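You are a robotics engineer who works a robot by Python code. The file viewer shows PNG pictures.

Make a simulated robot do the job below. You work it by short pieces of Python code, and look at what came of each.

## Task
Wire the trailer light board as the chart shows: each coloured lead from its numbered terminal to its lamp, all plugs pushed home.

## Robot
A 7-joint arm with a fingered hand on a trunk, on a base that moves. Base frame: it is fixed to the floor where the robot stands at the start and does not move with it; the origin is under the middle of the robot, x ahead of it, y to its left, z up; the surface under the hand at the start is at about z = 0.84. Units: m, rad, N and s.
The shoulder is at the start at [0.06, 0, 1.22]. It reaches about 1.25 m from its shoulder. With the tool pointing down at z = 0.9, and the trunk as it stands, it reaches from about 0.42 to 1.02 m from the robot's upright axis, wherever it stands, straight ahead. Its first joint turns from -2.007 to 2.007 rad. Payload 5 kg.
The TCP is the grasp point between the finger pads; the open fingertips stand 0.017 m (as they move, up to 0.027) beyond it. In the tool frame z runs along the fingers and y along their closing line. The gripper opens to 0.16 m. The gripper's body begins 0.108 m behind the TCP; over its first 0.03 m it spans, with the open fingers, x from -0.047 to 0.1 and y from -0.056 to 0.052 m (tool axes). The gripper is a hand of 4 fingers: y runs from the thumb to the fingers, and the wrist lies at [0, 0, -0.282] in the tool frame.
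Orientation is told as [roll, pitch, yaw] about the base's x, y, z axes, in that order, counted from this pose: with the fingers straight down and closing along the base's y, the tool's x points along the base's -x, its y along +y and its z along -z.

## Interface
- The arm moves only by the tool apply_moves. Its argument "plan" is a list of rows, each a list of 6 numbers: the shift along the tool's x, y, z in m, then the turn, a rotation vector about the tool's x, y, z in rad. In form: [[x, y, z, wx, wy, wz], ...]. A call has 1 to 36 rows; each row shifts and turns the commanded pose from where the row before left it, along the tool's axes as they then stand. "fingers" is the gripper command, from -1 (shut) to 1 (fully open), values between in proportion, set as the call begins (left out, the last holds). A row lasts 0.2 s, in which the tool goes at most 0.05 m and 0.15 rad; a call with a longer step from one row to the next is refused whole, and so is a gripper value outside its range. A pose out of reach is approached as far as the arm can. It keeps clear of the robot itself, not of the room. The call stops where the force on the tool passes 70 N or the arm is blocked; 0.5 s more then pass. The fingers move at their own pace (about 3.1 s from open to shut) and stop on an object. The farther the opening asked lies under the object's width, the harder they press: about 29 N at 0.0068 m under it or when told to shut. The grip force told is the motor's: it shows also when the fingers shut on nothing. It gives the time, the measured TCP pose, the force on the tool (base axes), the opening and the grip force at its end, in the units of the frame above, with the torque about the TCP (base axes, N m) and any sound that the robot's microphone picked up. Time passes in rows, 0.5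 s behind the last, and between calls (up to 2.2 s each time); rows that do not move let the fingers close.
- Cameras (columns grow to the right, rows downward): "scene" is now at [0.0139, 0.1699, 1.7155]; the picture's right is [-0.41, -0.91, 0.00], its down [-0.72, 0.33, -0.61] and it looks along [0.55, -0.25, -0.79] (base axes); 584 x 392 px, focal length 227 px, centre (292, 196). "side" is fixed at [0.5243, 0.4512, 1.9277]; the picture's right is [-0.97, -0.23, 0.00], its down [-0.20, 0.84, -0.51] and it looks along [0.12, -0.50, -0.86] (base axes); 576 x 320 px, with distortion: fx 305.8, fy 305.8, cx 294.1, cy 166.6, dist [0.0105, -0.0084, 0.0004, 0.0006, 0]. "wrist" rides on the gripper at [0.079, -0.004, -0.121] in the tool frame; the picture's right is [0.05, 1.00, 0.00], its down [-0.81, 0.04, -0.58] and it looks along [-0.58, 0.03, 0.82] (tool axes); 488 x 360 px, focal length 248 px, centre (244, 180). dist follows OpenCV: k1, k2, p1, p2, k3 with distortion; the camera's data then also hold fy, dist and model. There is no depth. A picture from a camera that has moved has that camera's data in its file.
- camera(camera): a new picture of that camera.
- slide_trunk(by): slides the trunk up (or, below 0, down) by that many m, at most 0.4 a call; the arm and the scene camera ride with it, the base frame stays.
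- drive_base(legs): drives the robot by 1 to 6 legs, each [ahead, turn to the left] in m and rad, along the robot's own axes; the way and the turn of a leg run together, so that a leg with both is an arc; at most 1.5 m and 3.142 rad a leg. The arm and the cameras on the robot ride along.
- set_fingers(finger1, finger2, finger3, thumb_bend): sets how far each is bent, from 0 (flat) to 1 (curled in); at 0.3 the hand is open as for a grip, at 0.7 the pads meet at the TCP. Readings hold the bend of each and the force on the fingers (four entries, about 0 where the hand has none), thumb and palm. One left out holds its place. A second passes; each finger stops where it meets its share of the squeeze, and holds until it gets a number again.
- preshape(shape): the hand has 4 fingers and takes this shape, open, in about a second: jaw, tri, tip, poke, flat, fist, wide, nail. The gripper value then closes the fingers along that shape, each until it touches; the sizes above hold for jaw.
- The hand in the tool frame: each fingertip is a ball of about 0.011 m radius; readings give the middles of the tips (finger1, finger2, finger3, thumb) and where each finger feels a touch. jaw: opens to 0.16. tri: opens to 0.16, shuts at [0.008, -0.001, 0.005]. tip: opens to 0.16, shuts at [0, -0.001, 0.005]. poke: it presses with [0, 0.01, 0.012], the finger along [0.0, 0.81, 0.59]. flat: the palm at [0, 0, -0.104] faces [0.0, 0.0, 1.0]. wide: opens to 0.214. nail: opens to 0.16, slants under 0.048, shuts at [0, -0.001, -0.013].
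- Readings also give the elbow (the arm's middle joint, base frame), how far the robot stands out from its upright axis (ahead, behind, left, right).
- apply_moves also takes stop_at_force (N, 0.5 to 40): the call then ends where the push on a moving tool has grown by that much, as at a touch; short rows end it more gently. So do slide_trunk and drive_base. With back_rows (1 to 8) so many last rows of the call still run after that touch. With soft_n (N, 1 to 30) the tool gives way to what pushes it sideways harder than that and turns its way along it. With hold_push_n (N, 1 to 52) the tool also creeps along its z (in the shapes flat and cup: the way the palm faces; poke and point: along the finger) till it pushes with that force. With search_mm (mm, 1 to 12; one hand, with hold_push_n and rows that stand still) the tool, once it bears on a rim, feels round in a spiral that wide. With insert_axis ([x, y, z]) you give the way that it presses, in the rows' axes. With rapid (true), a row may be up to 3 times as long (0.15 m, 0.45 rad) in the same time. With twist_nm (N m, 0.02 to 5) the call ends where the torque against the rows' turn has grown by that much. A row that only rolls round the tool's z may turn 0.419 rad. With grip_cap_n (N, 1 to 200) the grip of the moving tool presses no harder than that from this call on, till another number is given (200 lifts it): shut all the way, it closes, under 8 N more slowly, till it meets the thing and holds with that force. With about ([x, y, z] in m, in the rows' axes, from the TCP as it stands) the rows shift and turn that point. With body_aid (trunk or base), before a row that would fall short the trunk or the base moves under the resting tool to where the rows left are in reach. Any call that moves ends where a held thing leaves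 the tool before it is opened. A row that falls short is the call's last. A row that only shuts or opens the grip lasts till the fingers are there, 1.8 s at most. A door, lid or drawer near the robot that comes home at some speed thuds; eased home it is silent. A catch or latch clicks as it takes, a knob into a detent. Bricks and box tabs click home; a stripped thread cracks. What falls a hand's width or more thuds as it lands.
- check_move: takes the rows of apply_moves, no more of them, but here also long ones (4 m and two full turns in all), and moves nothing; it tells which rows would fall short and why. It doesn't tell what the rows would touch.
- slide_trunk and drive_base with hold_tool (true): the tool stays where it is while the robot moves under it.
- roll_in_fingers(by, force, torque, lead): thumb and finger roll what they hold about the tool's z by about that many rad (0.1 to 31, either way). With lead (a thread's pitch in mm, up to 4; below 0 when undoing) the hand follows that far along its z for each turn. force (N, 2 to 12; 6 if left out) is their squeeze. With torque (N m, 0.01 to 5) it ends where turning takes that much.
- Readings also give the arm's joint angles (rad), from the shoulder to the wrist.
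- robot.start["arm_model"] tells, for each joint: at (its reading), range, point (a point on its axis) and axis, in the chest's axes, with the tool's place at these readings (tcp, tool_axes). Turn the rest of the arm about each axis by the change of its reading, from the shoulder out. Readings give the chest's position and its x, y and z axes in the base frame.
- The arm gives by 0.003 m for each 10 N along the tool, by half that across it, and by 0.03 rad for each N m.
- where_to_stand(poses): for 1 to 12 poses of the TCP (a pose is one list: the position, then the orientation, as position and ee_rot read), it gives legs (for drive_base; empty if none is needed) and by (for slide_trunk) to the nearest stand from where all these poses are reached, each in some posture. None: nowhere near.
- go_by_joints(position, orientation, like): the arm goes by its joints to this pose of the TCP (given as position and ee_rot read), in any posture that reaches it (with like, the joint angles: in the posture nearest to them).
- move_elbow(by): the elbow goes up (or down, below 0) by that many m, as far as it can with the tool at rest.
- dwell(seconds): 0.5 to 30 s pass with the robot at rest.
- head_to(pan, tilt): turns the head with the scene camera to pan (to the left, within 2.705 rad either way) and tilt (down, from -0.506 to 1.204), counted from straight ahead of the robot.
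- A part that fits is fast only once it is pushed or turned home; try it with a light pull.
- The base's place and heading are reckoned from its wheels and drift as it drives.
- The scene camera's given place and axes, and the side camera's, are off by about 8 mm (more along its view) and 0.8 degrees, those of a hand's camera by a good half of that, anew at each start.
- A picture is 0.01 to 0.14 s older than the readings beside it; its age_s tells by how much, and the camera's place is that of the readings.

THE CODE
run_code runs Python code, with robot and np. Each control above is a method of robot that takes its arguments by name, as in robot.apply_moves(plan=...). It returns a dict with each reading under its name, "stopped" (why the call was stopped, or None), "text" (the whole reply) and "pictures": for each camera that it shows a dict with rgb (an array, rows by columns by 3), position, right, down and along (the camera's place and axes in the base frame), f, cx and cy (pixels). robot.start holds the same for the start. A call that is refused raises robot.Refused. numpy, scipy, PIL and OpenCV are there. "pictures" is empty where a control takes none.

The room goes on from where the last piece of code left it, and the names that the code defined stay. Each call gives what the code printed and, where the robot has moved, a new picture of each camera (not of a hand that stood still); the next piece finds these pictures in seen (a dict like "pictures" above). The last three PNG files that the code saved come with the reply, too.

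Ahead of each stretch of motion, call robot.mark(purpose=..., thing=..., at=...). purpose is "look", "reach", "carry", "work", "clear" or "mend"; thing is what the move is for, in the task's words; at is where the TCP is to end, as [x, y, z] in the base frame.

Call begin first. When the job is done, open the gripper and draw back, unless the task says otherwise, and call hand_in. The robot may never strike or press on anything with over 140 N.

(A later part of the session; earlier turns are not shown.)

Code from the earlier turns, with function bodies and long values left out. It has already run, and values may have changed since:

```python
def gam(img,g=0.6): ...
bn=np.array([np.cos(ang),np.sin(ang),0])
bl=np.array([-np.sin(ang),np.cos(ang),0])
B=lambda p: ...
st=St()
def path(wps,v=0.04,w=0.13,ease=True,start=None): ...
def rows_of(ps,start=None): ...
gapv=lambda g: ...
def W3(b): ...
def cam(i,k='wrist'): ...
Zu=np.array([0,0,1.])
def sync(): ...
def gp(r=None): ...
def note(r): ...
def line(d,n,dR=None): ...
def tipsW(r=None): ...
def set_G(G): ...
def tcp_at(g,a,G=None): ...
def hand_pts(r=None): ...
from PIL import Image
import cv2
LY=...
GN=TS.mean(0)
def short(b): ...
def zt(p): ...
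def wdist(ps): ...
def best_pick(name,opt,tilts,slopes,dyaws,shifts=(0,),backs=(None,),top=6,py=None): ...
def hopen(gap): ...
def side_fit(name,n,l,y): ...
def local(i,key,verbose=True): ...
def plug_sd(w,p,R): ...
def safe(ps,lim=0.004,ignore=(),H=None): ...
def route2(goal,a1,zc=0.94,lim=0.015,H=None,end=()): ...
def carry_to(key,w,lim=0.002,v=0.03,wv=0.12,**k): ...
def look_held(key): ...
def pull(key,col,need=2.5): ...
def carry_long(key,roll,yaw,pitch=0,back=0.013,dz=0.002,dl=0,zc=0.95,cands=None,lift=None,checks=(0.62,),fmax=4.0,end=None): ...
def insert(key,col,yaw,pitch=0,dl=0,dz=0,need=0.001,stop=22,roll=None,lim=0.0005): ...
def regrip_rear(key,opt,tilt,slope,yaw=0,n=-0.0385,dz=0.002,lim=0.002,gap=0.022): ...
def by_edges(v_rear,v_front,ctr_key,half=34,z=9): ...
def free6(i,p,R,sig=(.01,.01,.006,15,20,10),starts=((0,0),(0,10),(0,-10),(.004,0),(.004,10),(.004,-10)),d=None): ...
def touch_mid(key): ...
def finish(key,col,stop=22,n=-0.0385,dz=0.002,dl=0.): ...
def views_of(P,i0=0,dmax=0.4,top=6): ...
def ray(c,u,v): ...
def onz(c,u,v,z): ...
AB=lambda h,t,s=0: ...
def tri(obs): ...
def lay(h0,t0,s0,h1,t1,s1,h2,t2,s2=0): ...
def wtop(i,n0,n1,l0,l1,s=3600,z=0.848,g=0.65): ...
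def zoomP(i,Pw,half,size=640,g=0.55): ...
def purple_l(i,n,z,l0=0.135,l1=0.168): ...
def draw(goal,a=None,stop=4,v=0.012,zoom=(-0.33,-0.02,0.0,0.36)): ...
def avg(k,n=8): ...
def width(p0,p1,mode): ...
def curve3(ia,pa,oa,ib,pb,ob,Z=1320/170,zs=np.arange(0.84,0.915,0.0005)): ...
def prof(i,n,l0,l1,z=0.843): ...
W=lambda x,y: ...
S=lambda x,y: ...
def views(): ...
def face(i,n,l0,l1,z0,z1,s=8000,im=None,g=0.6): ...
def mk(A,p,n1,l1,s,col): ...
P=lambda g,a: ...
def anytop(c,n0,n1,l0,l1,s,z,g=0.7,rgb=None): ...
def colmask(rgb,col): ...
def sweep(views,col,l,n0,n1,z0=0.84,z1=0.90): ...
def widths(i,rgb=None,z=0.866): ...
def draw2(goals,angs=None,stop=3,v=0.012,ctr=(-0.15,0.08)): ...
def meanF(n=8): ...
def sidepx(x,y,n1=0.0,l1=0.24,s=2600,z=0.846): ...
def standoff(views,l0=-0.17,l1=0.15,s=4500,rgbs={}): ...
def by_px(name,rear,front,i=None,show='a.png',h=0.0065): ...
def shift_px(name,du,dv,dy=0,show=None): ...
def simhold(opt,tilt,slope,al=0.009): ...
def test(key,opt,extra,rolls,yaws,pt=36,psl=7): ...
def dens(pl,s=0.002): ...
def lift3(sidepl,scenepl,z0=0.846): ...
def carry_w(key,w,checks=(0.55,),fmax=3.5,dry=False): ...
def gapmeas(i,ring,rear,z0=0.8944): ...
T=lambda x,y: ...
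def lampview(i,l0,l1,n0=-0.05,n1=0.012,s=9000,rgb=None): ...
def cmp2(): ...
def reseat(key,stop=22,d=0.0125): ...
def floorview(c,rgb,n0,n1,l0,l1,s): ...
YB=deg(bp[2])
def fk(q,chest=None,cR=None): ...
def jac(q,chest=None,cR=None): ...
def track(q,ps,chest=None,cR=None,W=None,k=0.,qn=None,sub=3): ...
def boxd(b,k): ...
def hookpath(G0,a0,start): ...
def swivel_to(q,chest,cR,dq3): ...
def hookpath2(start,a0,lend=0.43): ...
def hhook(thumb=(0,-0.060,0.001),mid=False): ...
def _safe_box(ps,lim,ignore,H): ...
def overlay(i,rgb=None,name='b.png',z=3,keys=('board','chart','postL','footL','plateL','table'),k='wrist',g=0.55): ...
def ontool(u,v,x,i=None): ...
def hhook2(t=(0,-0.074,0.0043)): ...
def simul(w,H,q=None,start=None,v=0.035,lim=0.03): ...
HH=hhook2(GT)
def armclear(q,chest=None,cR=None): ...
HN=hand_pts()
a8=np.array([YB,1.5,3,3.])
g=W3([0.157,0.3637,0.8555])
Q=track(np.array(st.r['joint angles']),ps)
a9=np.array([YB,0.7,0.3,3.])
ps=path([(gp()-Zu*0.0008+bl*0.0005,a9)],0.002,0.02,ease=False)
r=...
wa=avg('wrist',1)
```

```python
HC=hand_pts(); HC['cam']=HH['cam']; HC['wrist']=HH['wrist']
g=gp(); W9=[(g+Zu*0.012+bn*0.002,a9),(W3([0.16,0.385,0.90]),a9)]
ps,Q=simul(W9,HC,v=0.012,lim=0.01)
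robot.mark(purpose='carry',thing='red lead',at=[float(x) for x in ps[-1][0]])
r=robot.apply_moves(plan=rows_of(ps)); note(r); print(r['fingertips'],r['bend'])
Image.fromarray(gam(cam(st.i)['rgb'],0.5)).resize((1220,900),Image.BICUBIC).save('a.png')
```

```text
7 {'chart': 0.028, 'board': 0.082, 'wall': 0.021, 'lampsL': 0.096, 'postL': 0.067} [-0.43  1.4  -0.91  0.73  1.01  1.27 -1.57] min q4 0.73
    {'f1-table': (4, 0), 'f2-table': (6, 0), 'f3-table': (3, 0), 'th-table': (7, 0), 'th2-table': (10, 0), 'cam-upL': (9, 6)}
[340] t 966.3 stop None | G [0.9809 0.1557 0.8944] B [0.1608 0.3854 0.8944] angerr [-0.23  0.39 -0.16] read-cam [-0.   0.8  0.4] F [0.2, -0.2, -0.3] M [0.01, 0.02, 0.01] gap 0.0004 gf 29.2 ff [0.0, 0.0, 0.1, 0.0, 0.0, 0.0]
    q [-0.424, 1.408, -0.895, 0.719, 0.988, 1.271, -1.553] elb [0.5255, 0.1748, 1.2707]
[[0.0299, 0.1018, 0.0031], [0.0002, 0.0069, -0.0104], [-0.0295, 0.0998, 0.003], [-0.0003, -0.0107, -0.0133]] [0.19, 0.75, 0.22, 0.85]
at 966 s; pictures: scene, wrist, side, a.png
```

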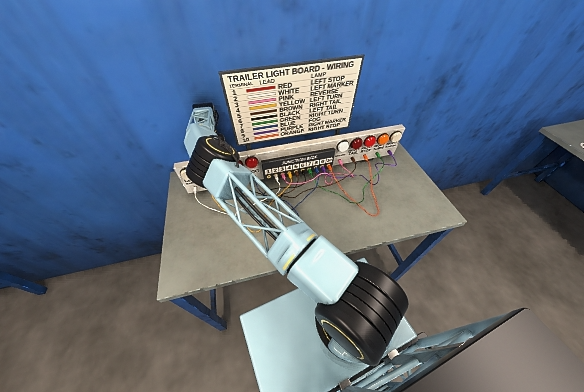

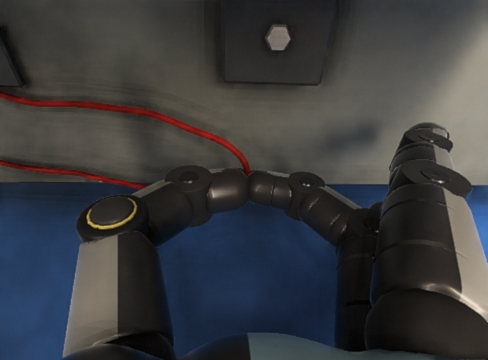

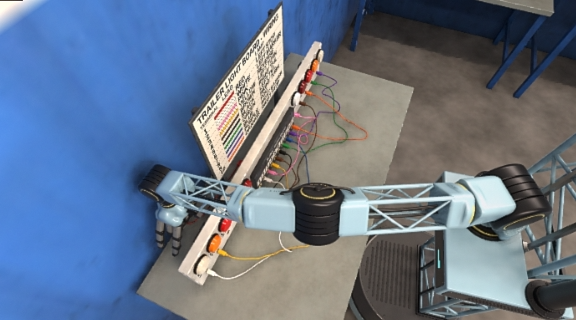

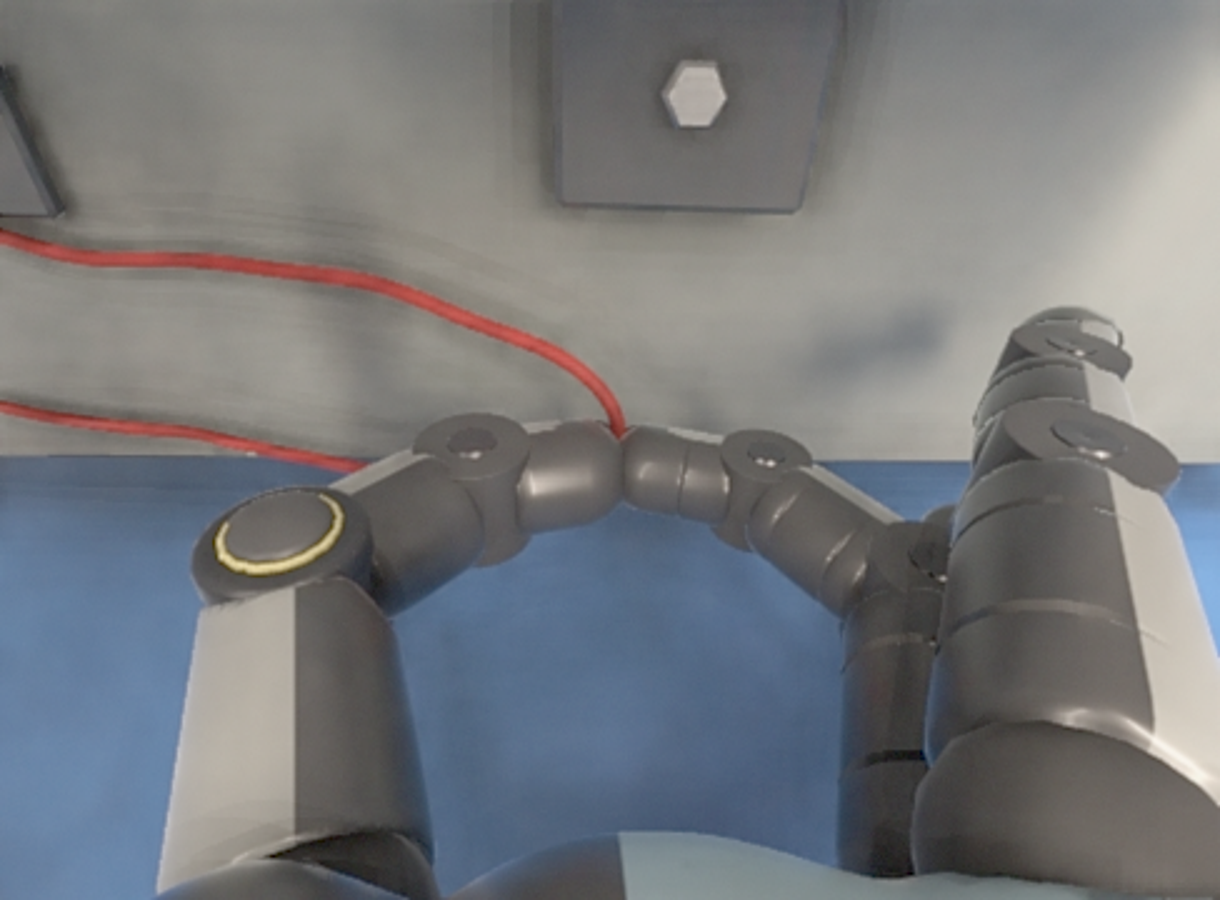

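```python
HC=hand_pts(); HC['cam']=HH['cam']; HC['wrist']=HH['wrist']
WA=[(W3([0.161,0.425,0.96]),np.array([YB,2,0,3.])),(W3([0.156,0.455,1.10]),np.array([YB,13,2,3.]))]
ps,Q=simul(WA,HC,v=0.014,lim=0.015); t=robot.check_move(plan=rows_of(ps))['text']; print(t[:40])
if Q[:,3].min()>0.42 and t.startswith('every') and not safe(ps,0.006,(),HC):
    robot.mark(purpose='carry',thing='red lead',at=[float(x) for x in ps[-1][0]])
    r=robot.apply_moves(plan=rows_of(ps)); st.a=WA[-1][1]; note(r); print(r['fingertips'],r['bend'])
    Image.fromarray(gam(cam(st.i)['rgb'],0.5)).resize((1220,900),Image.BICUBIC).save('a.png')
```

```text
18 {'chart': 0.049, 'board': 0.118, 'wall': 0.018, 'lampsL': 0.13, 'postL': 0.088} [-0.6   1.15 -0.99  0.9   0.96  1.2  -1.54] min q4 0.66
    {'cam-upL': (10, 0)}
every row is in reach
fingertips at the 
[341] t 970.1 stop None | G [0.985  0.2261 1.0984] B [0.1528 0.4555 1.0984] angerr [-0.63 -0.13 -0.06] read-cam [-1.2  1.8  1.1] F [0.1, 0.5, -0.5] M [-0.01, 0.0, 0.0] gap 0.0004 gf 29.2 ff [0.0, 0.0, 0.1, 0.0, 0.0, 0.0]
    q [-0.621, 1.154, -1.011, 0.915, 0.967, 1.197, -1.543] elb [0.4555, 0.241, 1.395]
[[0.0299, 0.1018, 0.0031], [0.0002, 0.0069, -0.0104], [-0.0295, 0.0998, 0.003], [-0.0003, -0.0107, -0.0133]] [0.19, 0.75, 0.22, 0.85]
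at 970 s; pictures: scene, wrist, side, a.png
```

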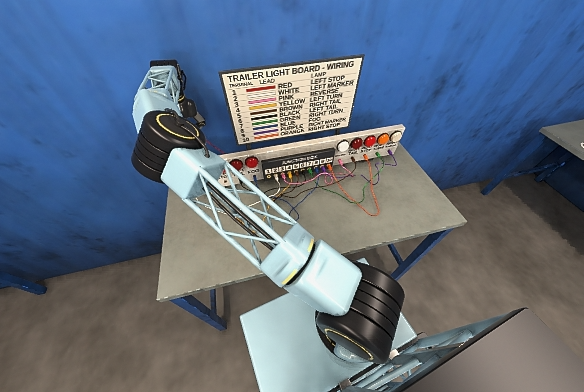

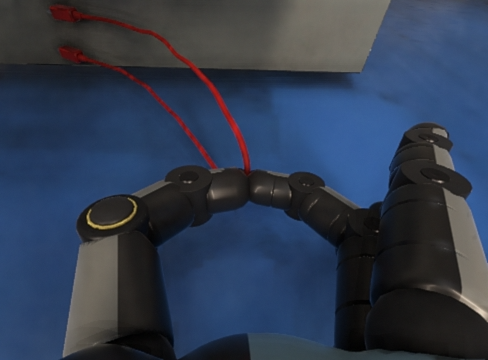

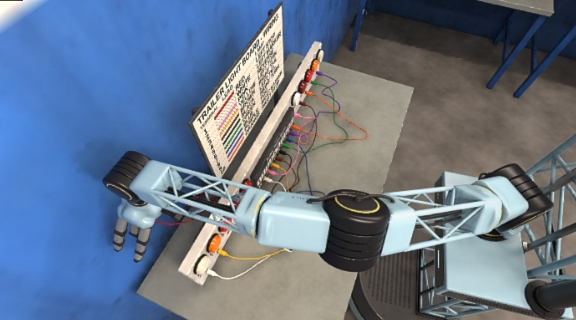

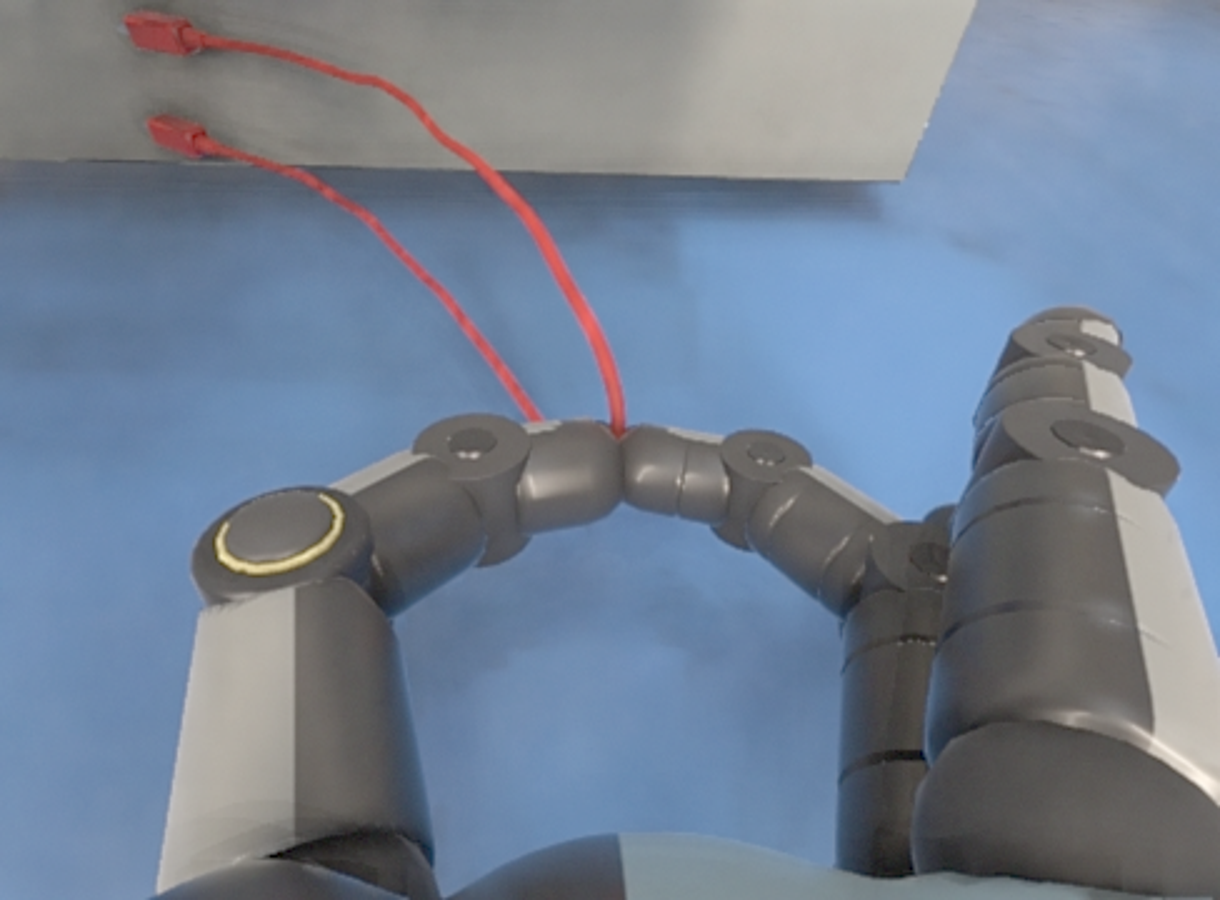

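```python
WB=[(W3([0.148,0.455,1.22]),np.array([YB,22,3,3.])),(W3([0.125,0.47,1.45]),np.array([YB,42,4,3.]))]
ps,Q=simul(WB,HC,v=0.02,lim=0.015); t=robot.check_move(plan=rows_of(ps))['text']; print(t[:40])
if Q[:,3].min()>0.42 and t.startswith('every') and not safe(ps,0.006,(),HC):
    robot.mark(purpose='carry',thing='red lead',at=[float(x) for x in ps[-1][0]])
    r=robot.apply_moves(plan=rows_of(ps)); st.a=WB[-1][1]; note(r); print(r['fingertips'],r['bend'])
    Image.fromarray(gam(cam(st.i,'scene')['rgb'],0.7)).resize((1120,1400),Image.BICUBIC,box=(110,0,270,200)).save('a.png')
    Image.fromarray(gam(cam(st.i,'side')['rgb'],0.7)).resize((1320,960),Image.BICUBIC,box=(20,140,240,300)).save('b.png')
```

```text
20 {'chart': 0.095, 'board': 0.293, 'wall': 0.089, 'lampsL': 0.301, 'postL': 0.137} [-0.89  0.82 -1.28  1.05  0.86  0.99 -1.51] min q4 0.92
    {}
every row is in reach
fingertips at the 
[342] t 974.7 stop None | G [0.9586 0.2422 1.4503] B [0.1241 0.4668 1.4503] angerr [ 0.41 -0.22  0.23] read-cam [-0.6  0.7  0.9] F [0.3, 1.0, -0.6] M [-0.03, 0.0, 0.0] gap 0.0004 gf 29.0 ff [0.0, 0.0, 0.0, 0.0, 0.1, 0.0]
    q [-0.897, 0.817, -1.281, 1.061, 0.873, 0.979, -1.527] elb [0.3252, 0.2638, 1.549]
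[[0.0299, 0.1018, 0.0031], [0.0002, 0.0069, -0.0104], [-0.0295, 0.0998, 0.003], [-0.0003, -0.0107, -0.0133]] [0.19, 0.75, 0.22, 0.85]
at 977 s; pictures: scene, wrist, side, a.png, b.png
```

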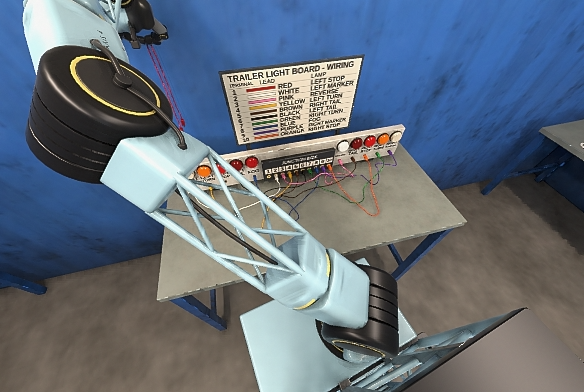

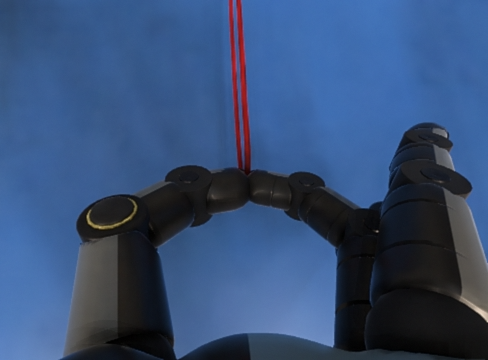

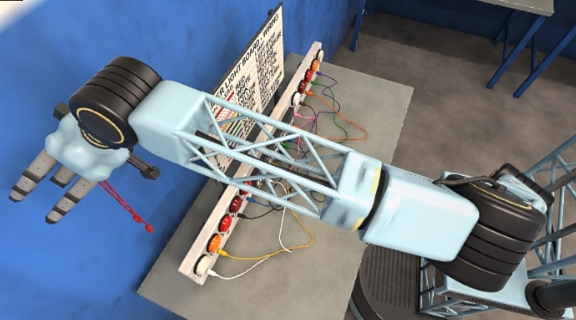

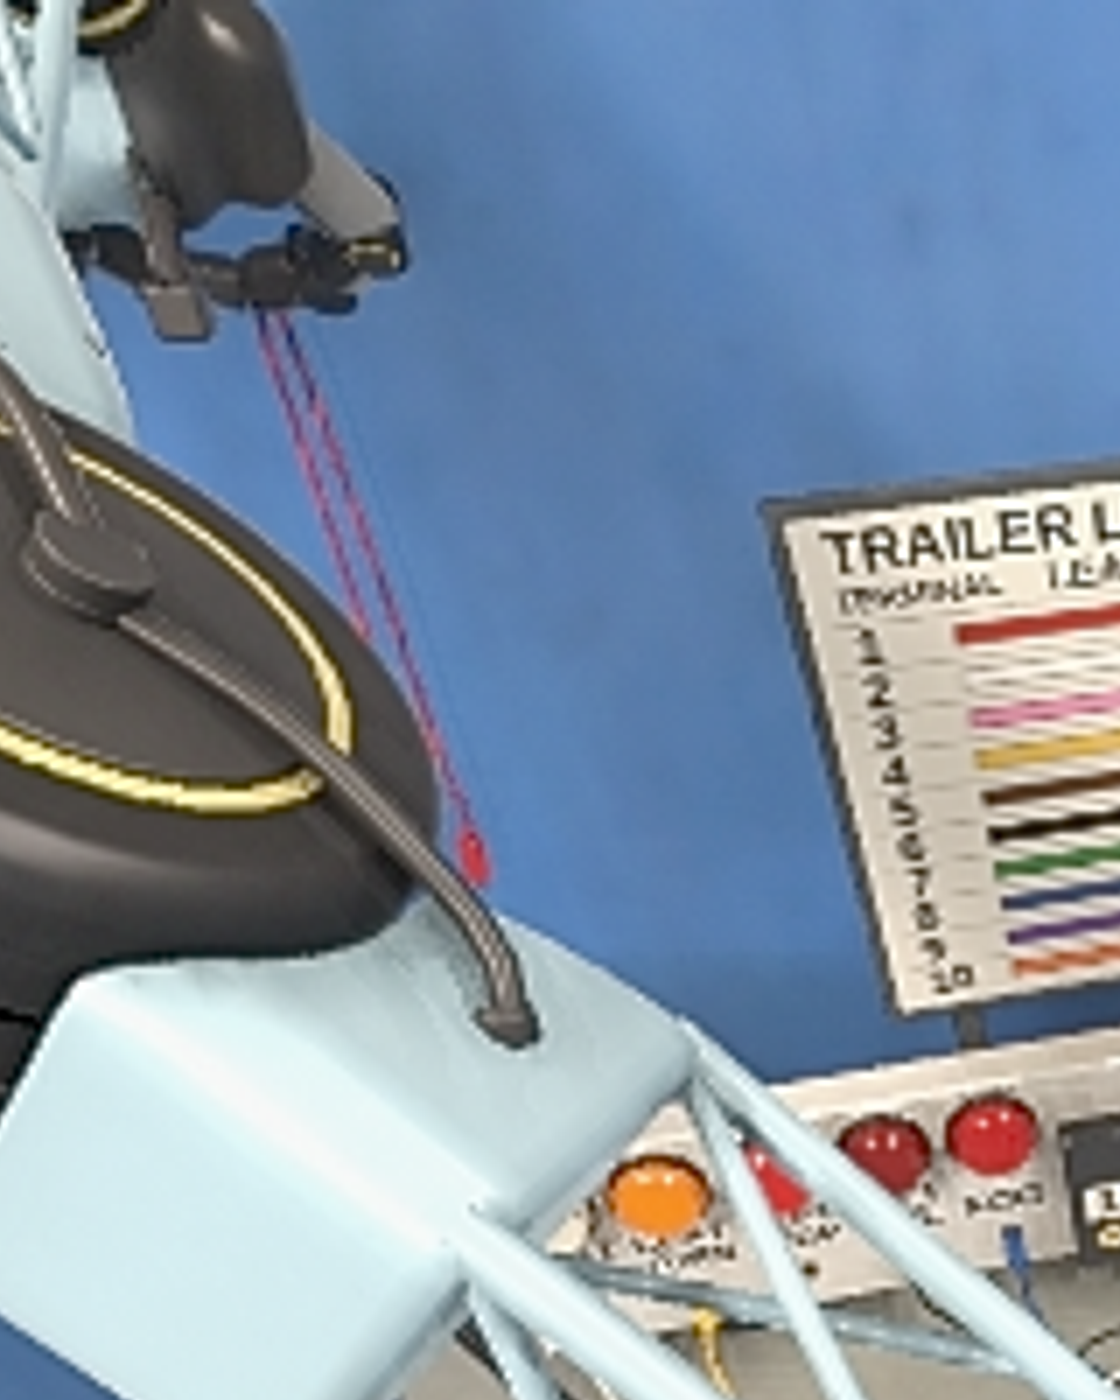

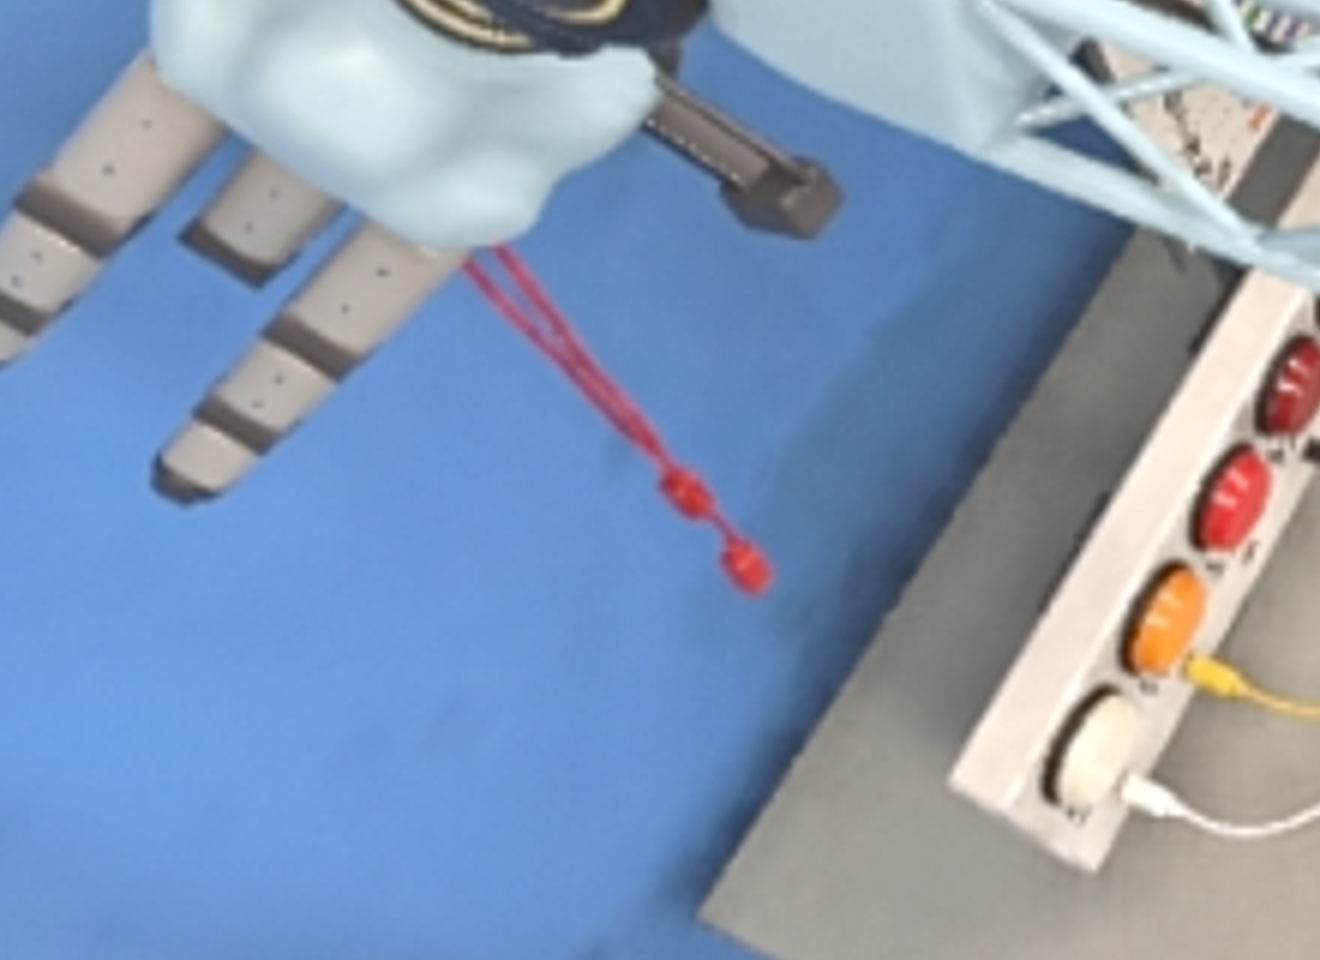

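```python
c=cam(st.i,'side')
for uv in ((144,234.5),(134.5,222)):
    print([B(onz(c,*uv,z)).round(3).tolist() for z in (1.08,1.11,1.14,1.17)])
c=cam(st.i,'scene'); print([B(onz(c,110+475/7,862/7,z)).round(3).tolist() for z in (1.08,1.11,1.14,1.17)])
WC=[(W3([-0.10,0.49,1.45]),np.array([YB,28,4,3.])),(W3([-0.29,0.515,1.36]),np.array([YB,10,5,3.])),(W3([-0.355,0.52,1.235]),np.array([YB,0,6,3.]))]
ps,Q=simul(WC,HC,v=0.03,lim=0.015); print(Q[::4].round(2))
a_=st.a.copy(); st.a=WC[-1][1]
WD=[(W3([-0.358,0.51,1.19]),np.array([YB,-1,7,3.])),(W3([-0.36,0.44,1.15]),np.array([YB,-4,9,3.])),(W3([-0.36,0.34,1.09]),np.array([YB,-8,13,3.])),(W3([-0.36,0.245,0.995]),np.array([YB,-12,17,3.])),(W3([-0.36,0.19,0.878]),np.array([YB,-14,20,3.]))]
ps2,Q2=simul(WD,HC,q=Q[-1],start=ps[-1],v=0.025,lim=0.015); print(Q2[::4].round(2),wdist(ps2)); st.a=a_
```

```text
[[0.155, 0.503, 1.08], [0.138, 0.506, 1.11], [0.12, 0.509, 1.14], [0.103, 0.513, 1.17]]
[[0.204, 0.483, 1.08], [0.185, 0.487, 1.11], [0.165, 0.491, 1.14], [0.146, 0.495, 1.17]]
[[0.249, 0.519, 1.08], [0.2, 0.505, 1.11], [0.15, 0.491, 1.14], [0.1, 0.477, 1.17]]
22 {'chart': 0.29, 'board': 0.537, 'wall': 0.243, 'lampsL': 0.528, 'postL': 0.341} [-1.76  0.57 -1.46  1.94  0.78  1.17 -1.39] min q4 1.1
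    {}
[[-0.93  0.8  -1.29  1.1   0.86  0.98 -1.53]
 [-1.17  0.7  -1.39  1.3   0.77  1.04 -1.5 ]
 [-1.42  0.62 -1.51  1.44  0.68  1.15 -1.43]
 [-1.65  0.58 -1.59  1.6   0.64  1.23 -1.36]
 [-1.79  0.56 -1.59  1.77  0.68  1.24 -1.33]
 [-1.77  0.57 -1.47  1.93  0.77  1.18 -1.38]]
23 {'chart': 0.278, 'board': 0.24, 'wall': 0.454, 'lampsL': 0.237, 'postL': 0.303} [-0.59  0.93 -0.81  2.38  1.37  1.07 -2.83] min q4 1.96
    {}
[[-1.75  0.58 -1.44  1.96  0.8   1.15 -1.4 ]
 [-1.66  0.54 -1.38  2.12  0.87  1.05 -1.58]
 [-1.48  0.48 -1.31  2.27  0.92  1.   -1.83]
 [-1.18  0.52 -1.17  2.37  1.03  1.01 -2.16]
 [-0.87  0.67 -1.01  2.41  1.17  1.04 -2.5 ]
 [-0.64  0.87 -0.85  2.4   1.33  1.07 -2.78]] 0.4234177233190917
at 977 s; pictures: none, as the robot has not moved
```

```python
WC=[(W3([-0.10,0.485,1.44]),np.array([YB,28,4,3.])),(W3([-0.28,0.505,1.345]),np.array([YB,10,5,3.])),(W3([-0.365,0.515,1.215]),np.array([YB,2,6,3.]))]
ps,Q=simul(WC,HC,v=0.026,lim=0.015); print(Q[:,0].min()); t=robot.check_move(plan=rows_of(ps))['text']; print(t[:40])
if t.startswith('every'):
    robot.mark(purpose='carry',thing='red lead',at=[float(x) for x in ps[-1][0]])
    r=robot.apply_moves(plan=rows_of(ps)+[[0.]*6]*2); st.a=WC[-1][1]; note(r)
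    Image.fromarray(gam(cam(st.i)['rgb'],0.6)).resize((1220,900),Image.BICUBIC).save('a.png')
```

```text
25 {'chart': 0.289, 'board': 0.533, 'wall': 0.242, 'lampsL': 0.523, 'postL': 0.34} [-1.81  0.58 -1.47  2.    0.8   1.09 -1.4 ] min q4 1.09
    {}
-1.818227673951041
every row is in reach
fingertips at the 
[343] t 985.8 stop None | G [0.4849 0.3725 1.2161] B [-0.3649  0.5143  1.2161] angerr [-0.14 -0.    0.03] read-cam [ 1.3  1.8 -1.3] F [1.0, -0.2, -0.1] M [0.0, 0.01, 0.0] gap 0.0004 gf 29.1 ff [0.0, 0.0, 0.1, 0.1, 0.0, 0.1]
    q [-0.857, 0.164, -0.185, 2.0, 0.141, 0.841, -0.81] elb [0.1445, 0.0885, 1.702]
    ['mean force: [0.28, 0.16, -0.48]']
at 988 s; pictures: scene, wrist, side, a.png
```

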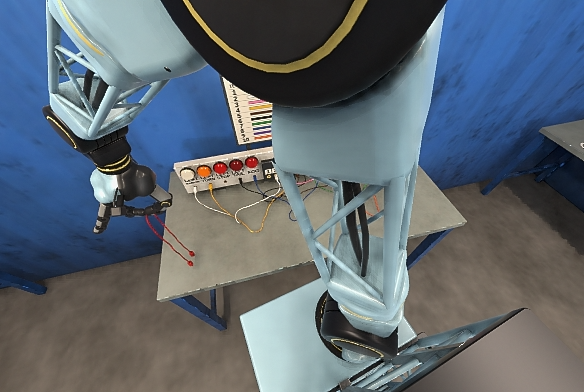

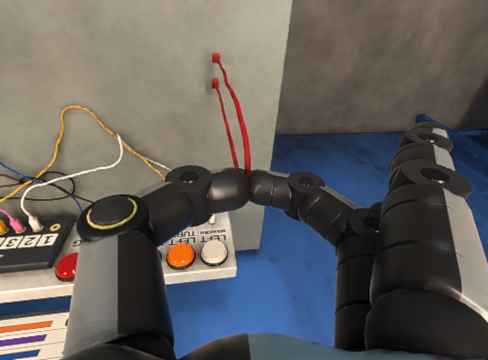

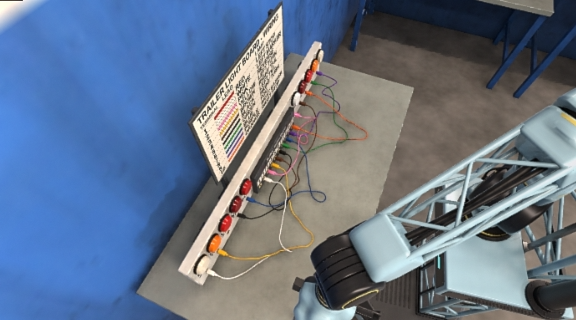

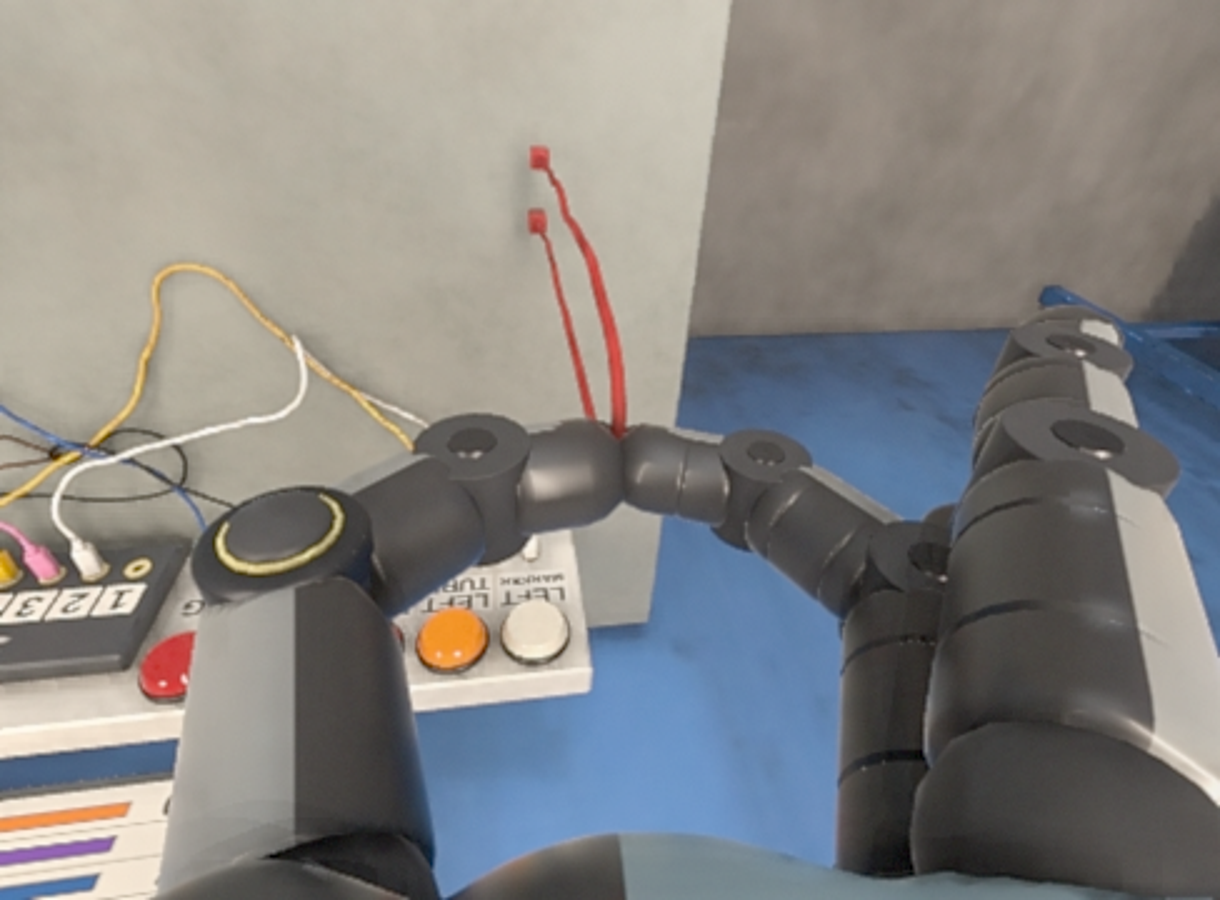

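```python
sync()
Image.fromarray(gam(cam(st.i,'scene')['rgb'],0.7)).resize((800,800),Image.BICUBIC,box=(130,195,210,275)).save('b.png')
def redblobs(c,box):
    im=c['rgb'].astype(float); m=((im[...,0]-np.maximum(im[...,1],im[...,2]))>45).astype(np.uint8); x0,y0,x1,y1=box; mm=np.zeros_like(m); mm[y0:y1,x0:x1]=m[y0:y1,x0:x1]
    mm=cv2.morphologyEx(mm,cv2.MORPH_OPEN,np.ones((4,4),np.uint8)); n,lab,stt,cen=cv2.connectedComponentsWithStats(mm); return cen[1:]-0.5
bw=redblobs(cam(st.i),(190,30,240,100)); bs=redblobs(cam(st.i,'scene'),(175,240,205,275)); print(bw,bs)
try:
    for a_,b_ in zip(sorted(bw.tolist(),key=lambda x:x[1]),sorted(bs.tolist(),key=lambda x:-x[1])): print(B(tri([('wrist',*a_),('scene',*b_)])))
except Exception as e: print(e)
```

```text
[[217.163   48.3043]
 [226.123   73.0738]
 [215.9557  74.538 ]
 [233.5641  92.1667]] [[191.5 257.5]
 [189.5 267. ]]
[-0.3884  0.518   0.8925]
[-0.3369  0.5305  0.8532]
at 991 s; pictures: b.png
```

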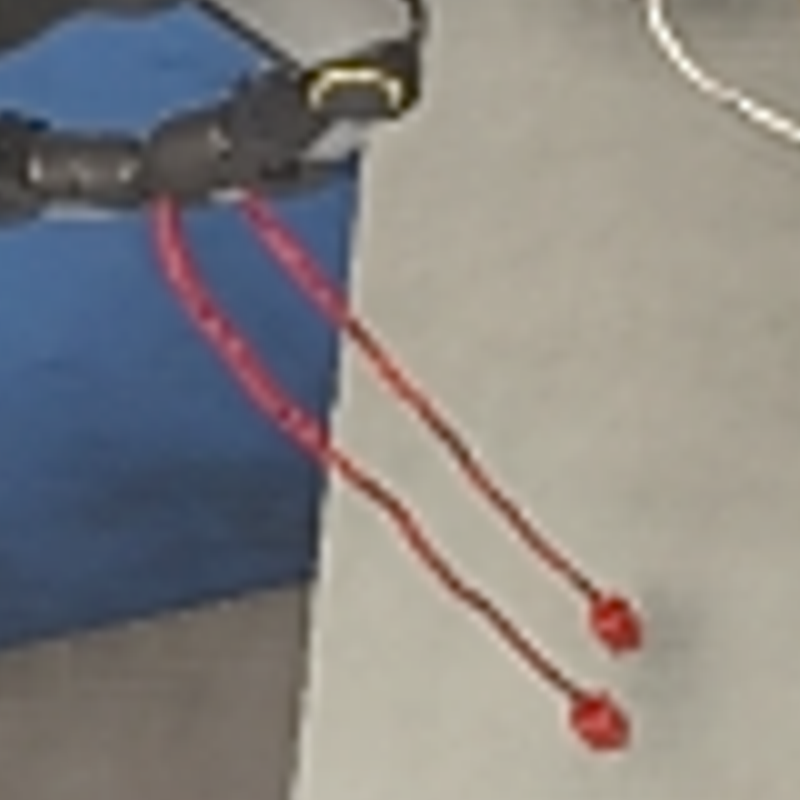

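```python
WD=[(W3([-0.357,0.505,1.172]),np.array([YB,1,7,3.])),(W3([-0.356,0.44,1.135]),np.array([YB-3,-2,8,3.])),(W3([-0.355,0.345,1.07]),np.array([YB-10,-6,11,3.])),(W3([-0.355,0.26,0.98]),np.array([YB-20,-10,14,3.])),(W3([-0.355,0.205,0.872]),np.array([YB-30,-13,15,3.]))]
ps,Q=simul(WD,HC,v=0.024,lim=0.015); t=robot.check_move(plan=rows_of(ps))['text']; print(t[:300],wdist(ps))
if t.startswith('every') and not safe(ps,0.006,(),HC):
    robot.mark(purpose='carry',thing='red lead: lay it on the table in front',at=[float(x) for x in ps[-1][0]])
    r=robot.apply_moves(plan=rows_of(ps)); st.a=WD[-1][1]; note(r)
    Image.fromarray(anytop(cam(st.i,'side'),-0.47,-0.02,0.0,0.66,2200,0.846,g=0.75)).save('b.png')
```

```text
22 {'chart': 0.323, 'board': 0.286, 'wall': 0.499, 'lampsL': 0.277, 'postL': 0.338} [ 0.1   0.67  0.01  2.49  1.57  0.38 -2.56] min q4 2.01
    {'th2-table': (14, 21)}
every row is in reach
fingertips at the last pose, as now bent (base frame): [[0.483, 0.167, 0.896], [0.447, 0.076, 0.872], [0.529, 0.131, 0.882], [0.436, 0.062, 0.869]] 0.38743517485582685
[345] t 995.6 stop None | G [0.4419 0.0705 0.872 ] B [-0.3558  0.2094  0.872 ] angerr [ 0.03  0.02 -0.2 ] read-cam [ 0.7  0.5 -1. ] F [-0.8, 0.9, 0.3] M [-0.01, 0.01, 0.0] gap 0.0004 gf 28.9 ff [0.2, 0.0, 0.0, 0.1, 0.0, 0.1]
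    q [0.079, 0.667, 0.0, 2.492, 1.599, 0.387, -2.578] elb [0.3993, -0.0246, 1.5859]
at 996 s; pictures: scene, wrist, side, b.png
```

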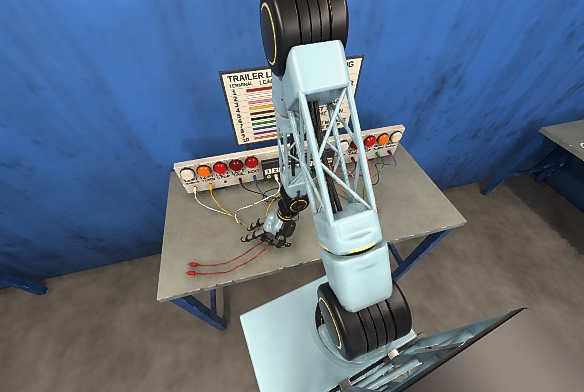

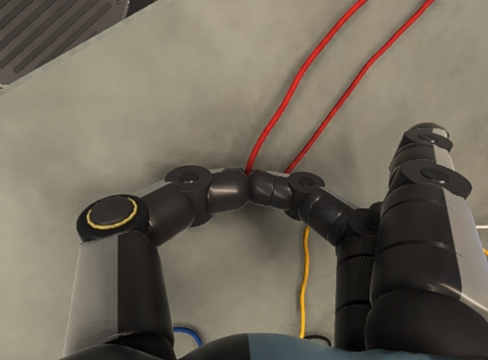

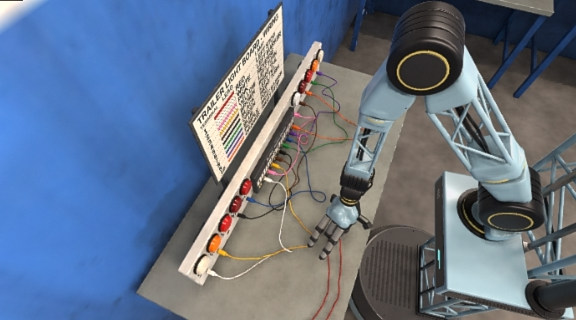

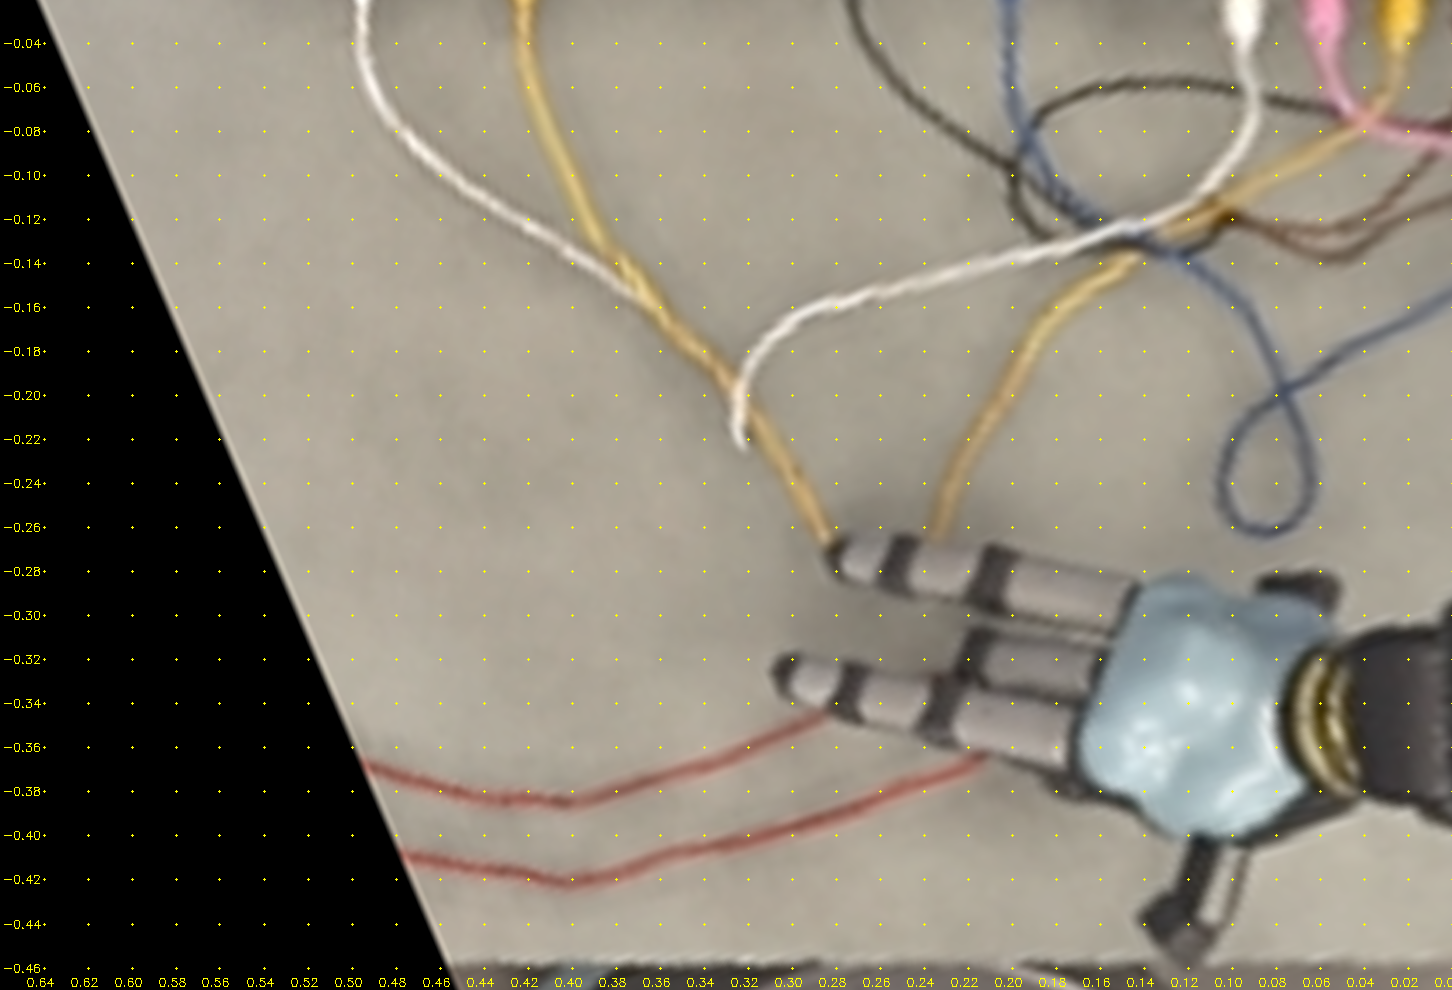

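```python
cur=gp(); robot.mark(purpose='clear',thing='red lead',at=tcp_at(cur+Zu*0.04,st.a))
ps=path([(cur+Zu*0.04+bl*0.01,st.a+[-4,0,-3,0])],0.014,0.1,ease=False)
r=robot.apply_moves(plan=[[0.]*6]*3+rows_of(ps),fingers=gapv(0.035)); st.a=st.a+[-4,0,-3,0]; note(r); print(r['fingertips'],r['bend'])
sc=avg('scene',6); Image.fromarray(anytop(cam(st.i,'scene'),-0.47,-0.25,0.12,0.62,3000,0.846,g=0.75,rgb=sc)).save('b.png')
```

```text
[346] t 998.2 stop None | G [0.4434 0.0808 0.9122] B [-0.356   0.2199  0.9122] angerr [ 0.04 -0.01  0.25] read-cam [ 0.5 -2.   0.4] F [0.2, -0.3, -0.7] M [0.0, 0.01, 0.01] gap 0.0353 gf 0.0 ff [0.0, 0.0, 0.0, 0.0, 0.0, 0.1]
    q [-0.003, 0.546, -0.03, 2.503, 1.349, 0.37, -2.182] elb [0.3587, 0.0016, 1.6212]
[[0.03, 0.125, -0.0149], [0.0001, 0.0277, -0.0126], [-0.0295, 0.1248, -0.0152], [0.0004, -0.0313, -0.0127]] [0.01, 0.66, 0.01, 0.51]
at 998 s; pictures: scene, wrist, side, b.png
```

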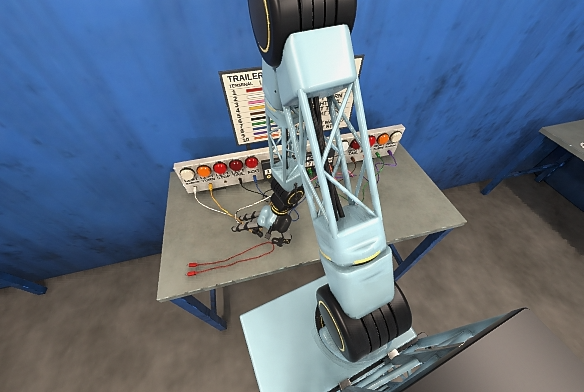

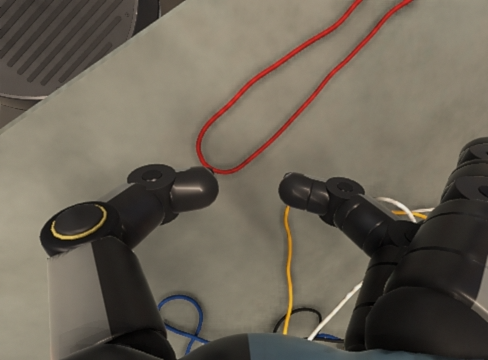

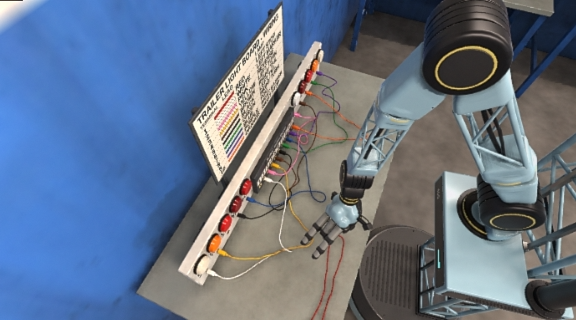

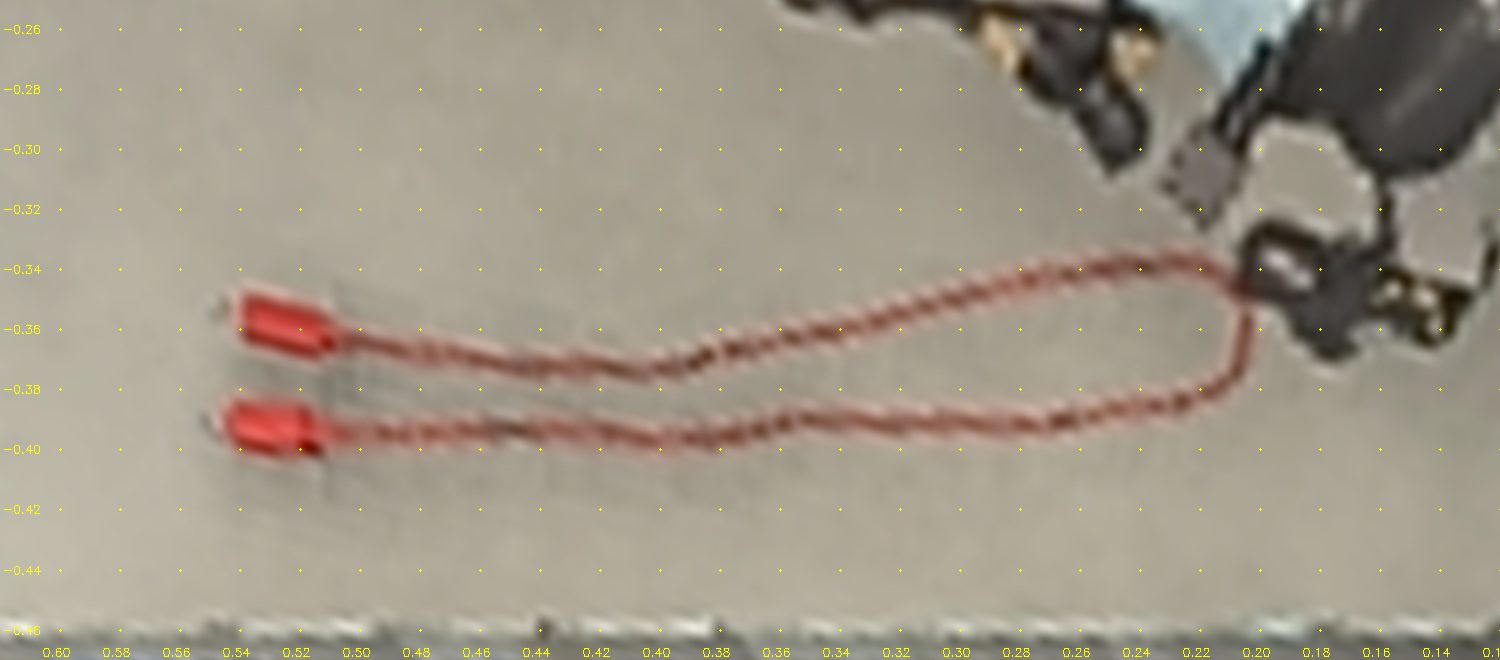

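```python
LY.clear(); side_fit('red1',-0.396,0.529,76); side_fit('red2',-0.362,0.524,68)
HOPEN=hopen(0.021)
best_pick('red1','B',[34,38],[7,9,12],[0,-10,10],top=8)
test(1,'B',[],[-12,-16,-20],[-4.5])
```

```text
(0.0007, 34, 12, 10, 0, None, {'f2-red2': 0.7})
(0.0007, 38, 12, 10, 0, None, {'f2-red2': 0.7})
(0.0003, 34, 12, 0, 0, None, {'f2-red2': 0.3})
(0.0003, 34, 12, -10, 0, None, {'f2-red2': 0.3})
(0.0003, 38, 12, 0, 0, None, {'f2-red2': 0.3})
(0.0003, 38, 12, -10, 0, None, {'f2-red2': 0.3})
(-0.0011, 34, 9, 10, 0, None, {'f2-red2': -1.1})
(-0.0011, 38, 9, 10, 0, None, {'f2-red2': -1.1})
1 B start roll -12 yaw -4.5 {'f2-plug2': 6.1, 'th-plugFOG': 7.6, 'th2-plugFOG': 5.1}
1 B start roll -16 yaw -4.5 {'th-plugFOG': 7.0, 'th2-plugFOG': 3.6}
1 B start roll -20 yaw -4.5 {'cam-lampsL': 7.4, 'th-plugFOG': 7.0, 'th2-plugFOG': 2.7}
1 B rear 46 2 -2 [{'f2-plug2': -6.5}, {'f2-plug2': -8.3}]
1 B rear 46 8 -2 [{'f2-plug2': -4.2}, {'f2-plug2': -5.3}]
1 B rear 42 16 -1.5 [{'f2-plug2': -1.3}, {'f1-jbox': 7.1, 'f2-plug2': -0.9}]
1 B rear 40 24 -1.5 [{'f2-plug2': 1.4}, {'f1-jbox': 5.8, 'f2-plug2': 2.6}]
1 B rear 46 -6 0 [{'f1-plug5': 2.1, 'f2-plug3': 6.7, 'f2-plug2': -9.6}, {'f1-jbox': 6.4, 'f1-plug5': 2.6, 'f2-plug2': -11.9}]
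at 998 s; pictures: none, as the robot has not moved
```

```python
import inspect
pc=robot.camera(camera='scene')['pictures']['scene']; rgb=avg('scene',8)
Image.fromarray(anytop(pc,-0.48,0.05,0.0,0.66,1500,0.846,rgb=rgb)).save('a.png')
Image.fromarray(cv2.resize(rgb,None,fx=2,fy=2,interpolation=cv2.INTER_CUBIC)).save('b.png')
Image.fromarray(cv2.resize(avg('side',4),None,fx=2,fy=2,interpolation=cv2.INTER_CUBIC)).save('c.png')
```

```text
at 998 s; pictures: a.png, b.png, c.png
```

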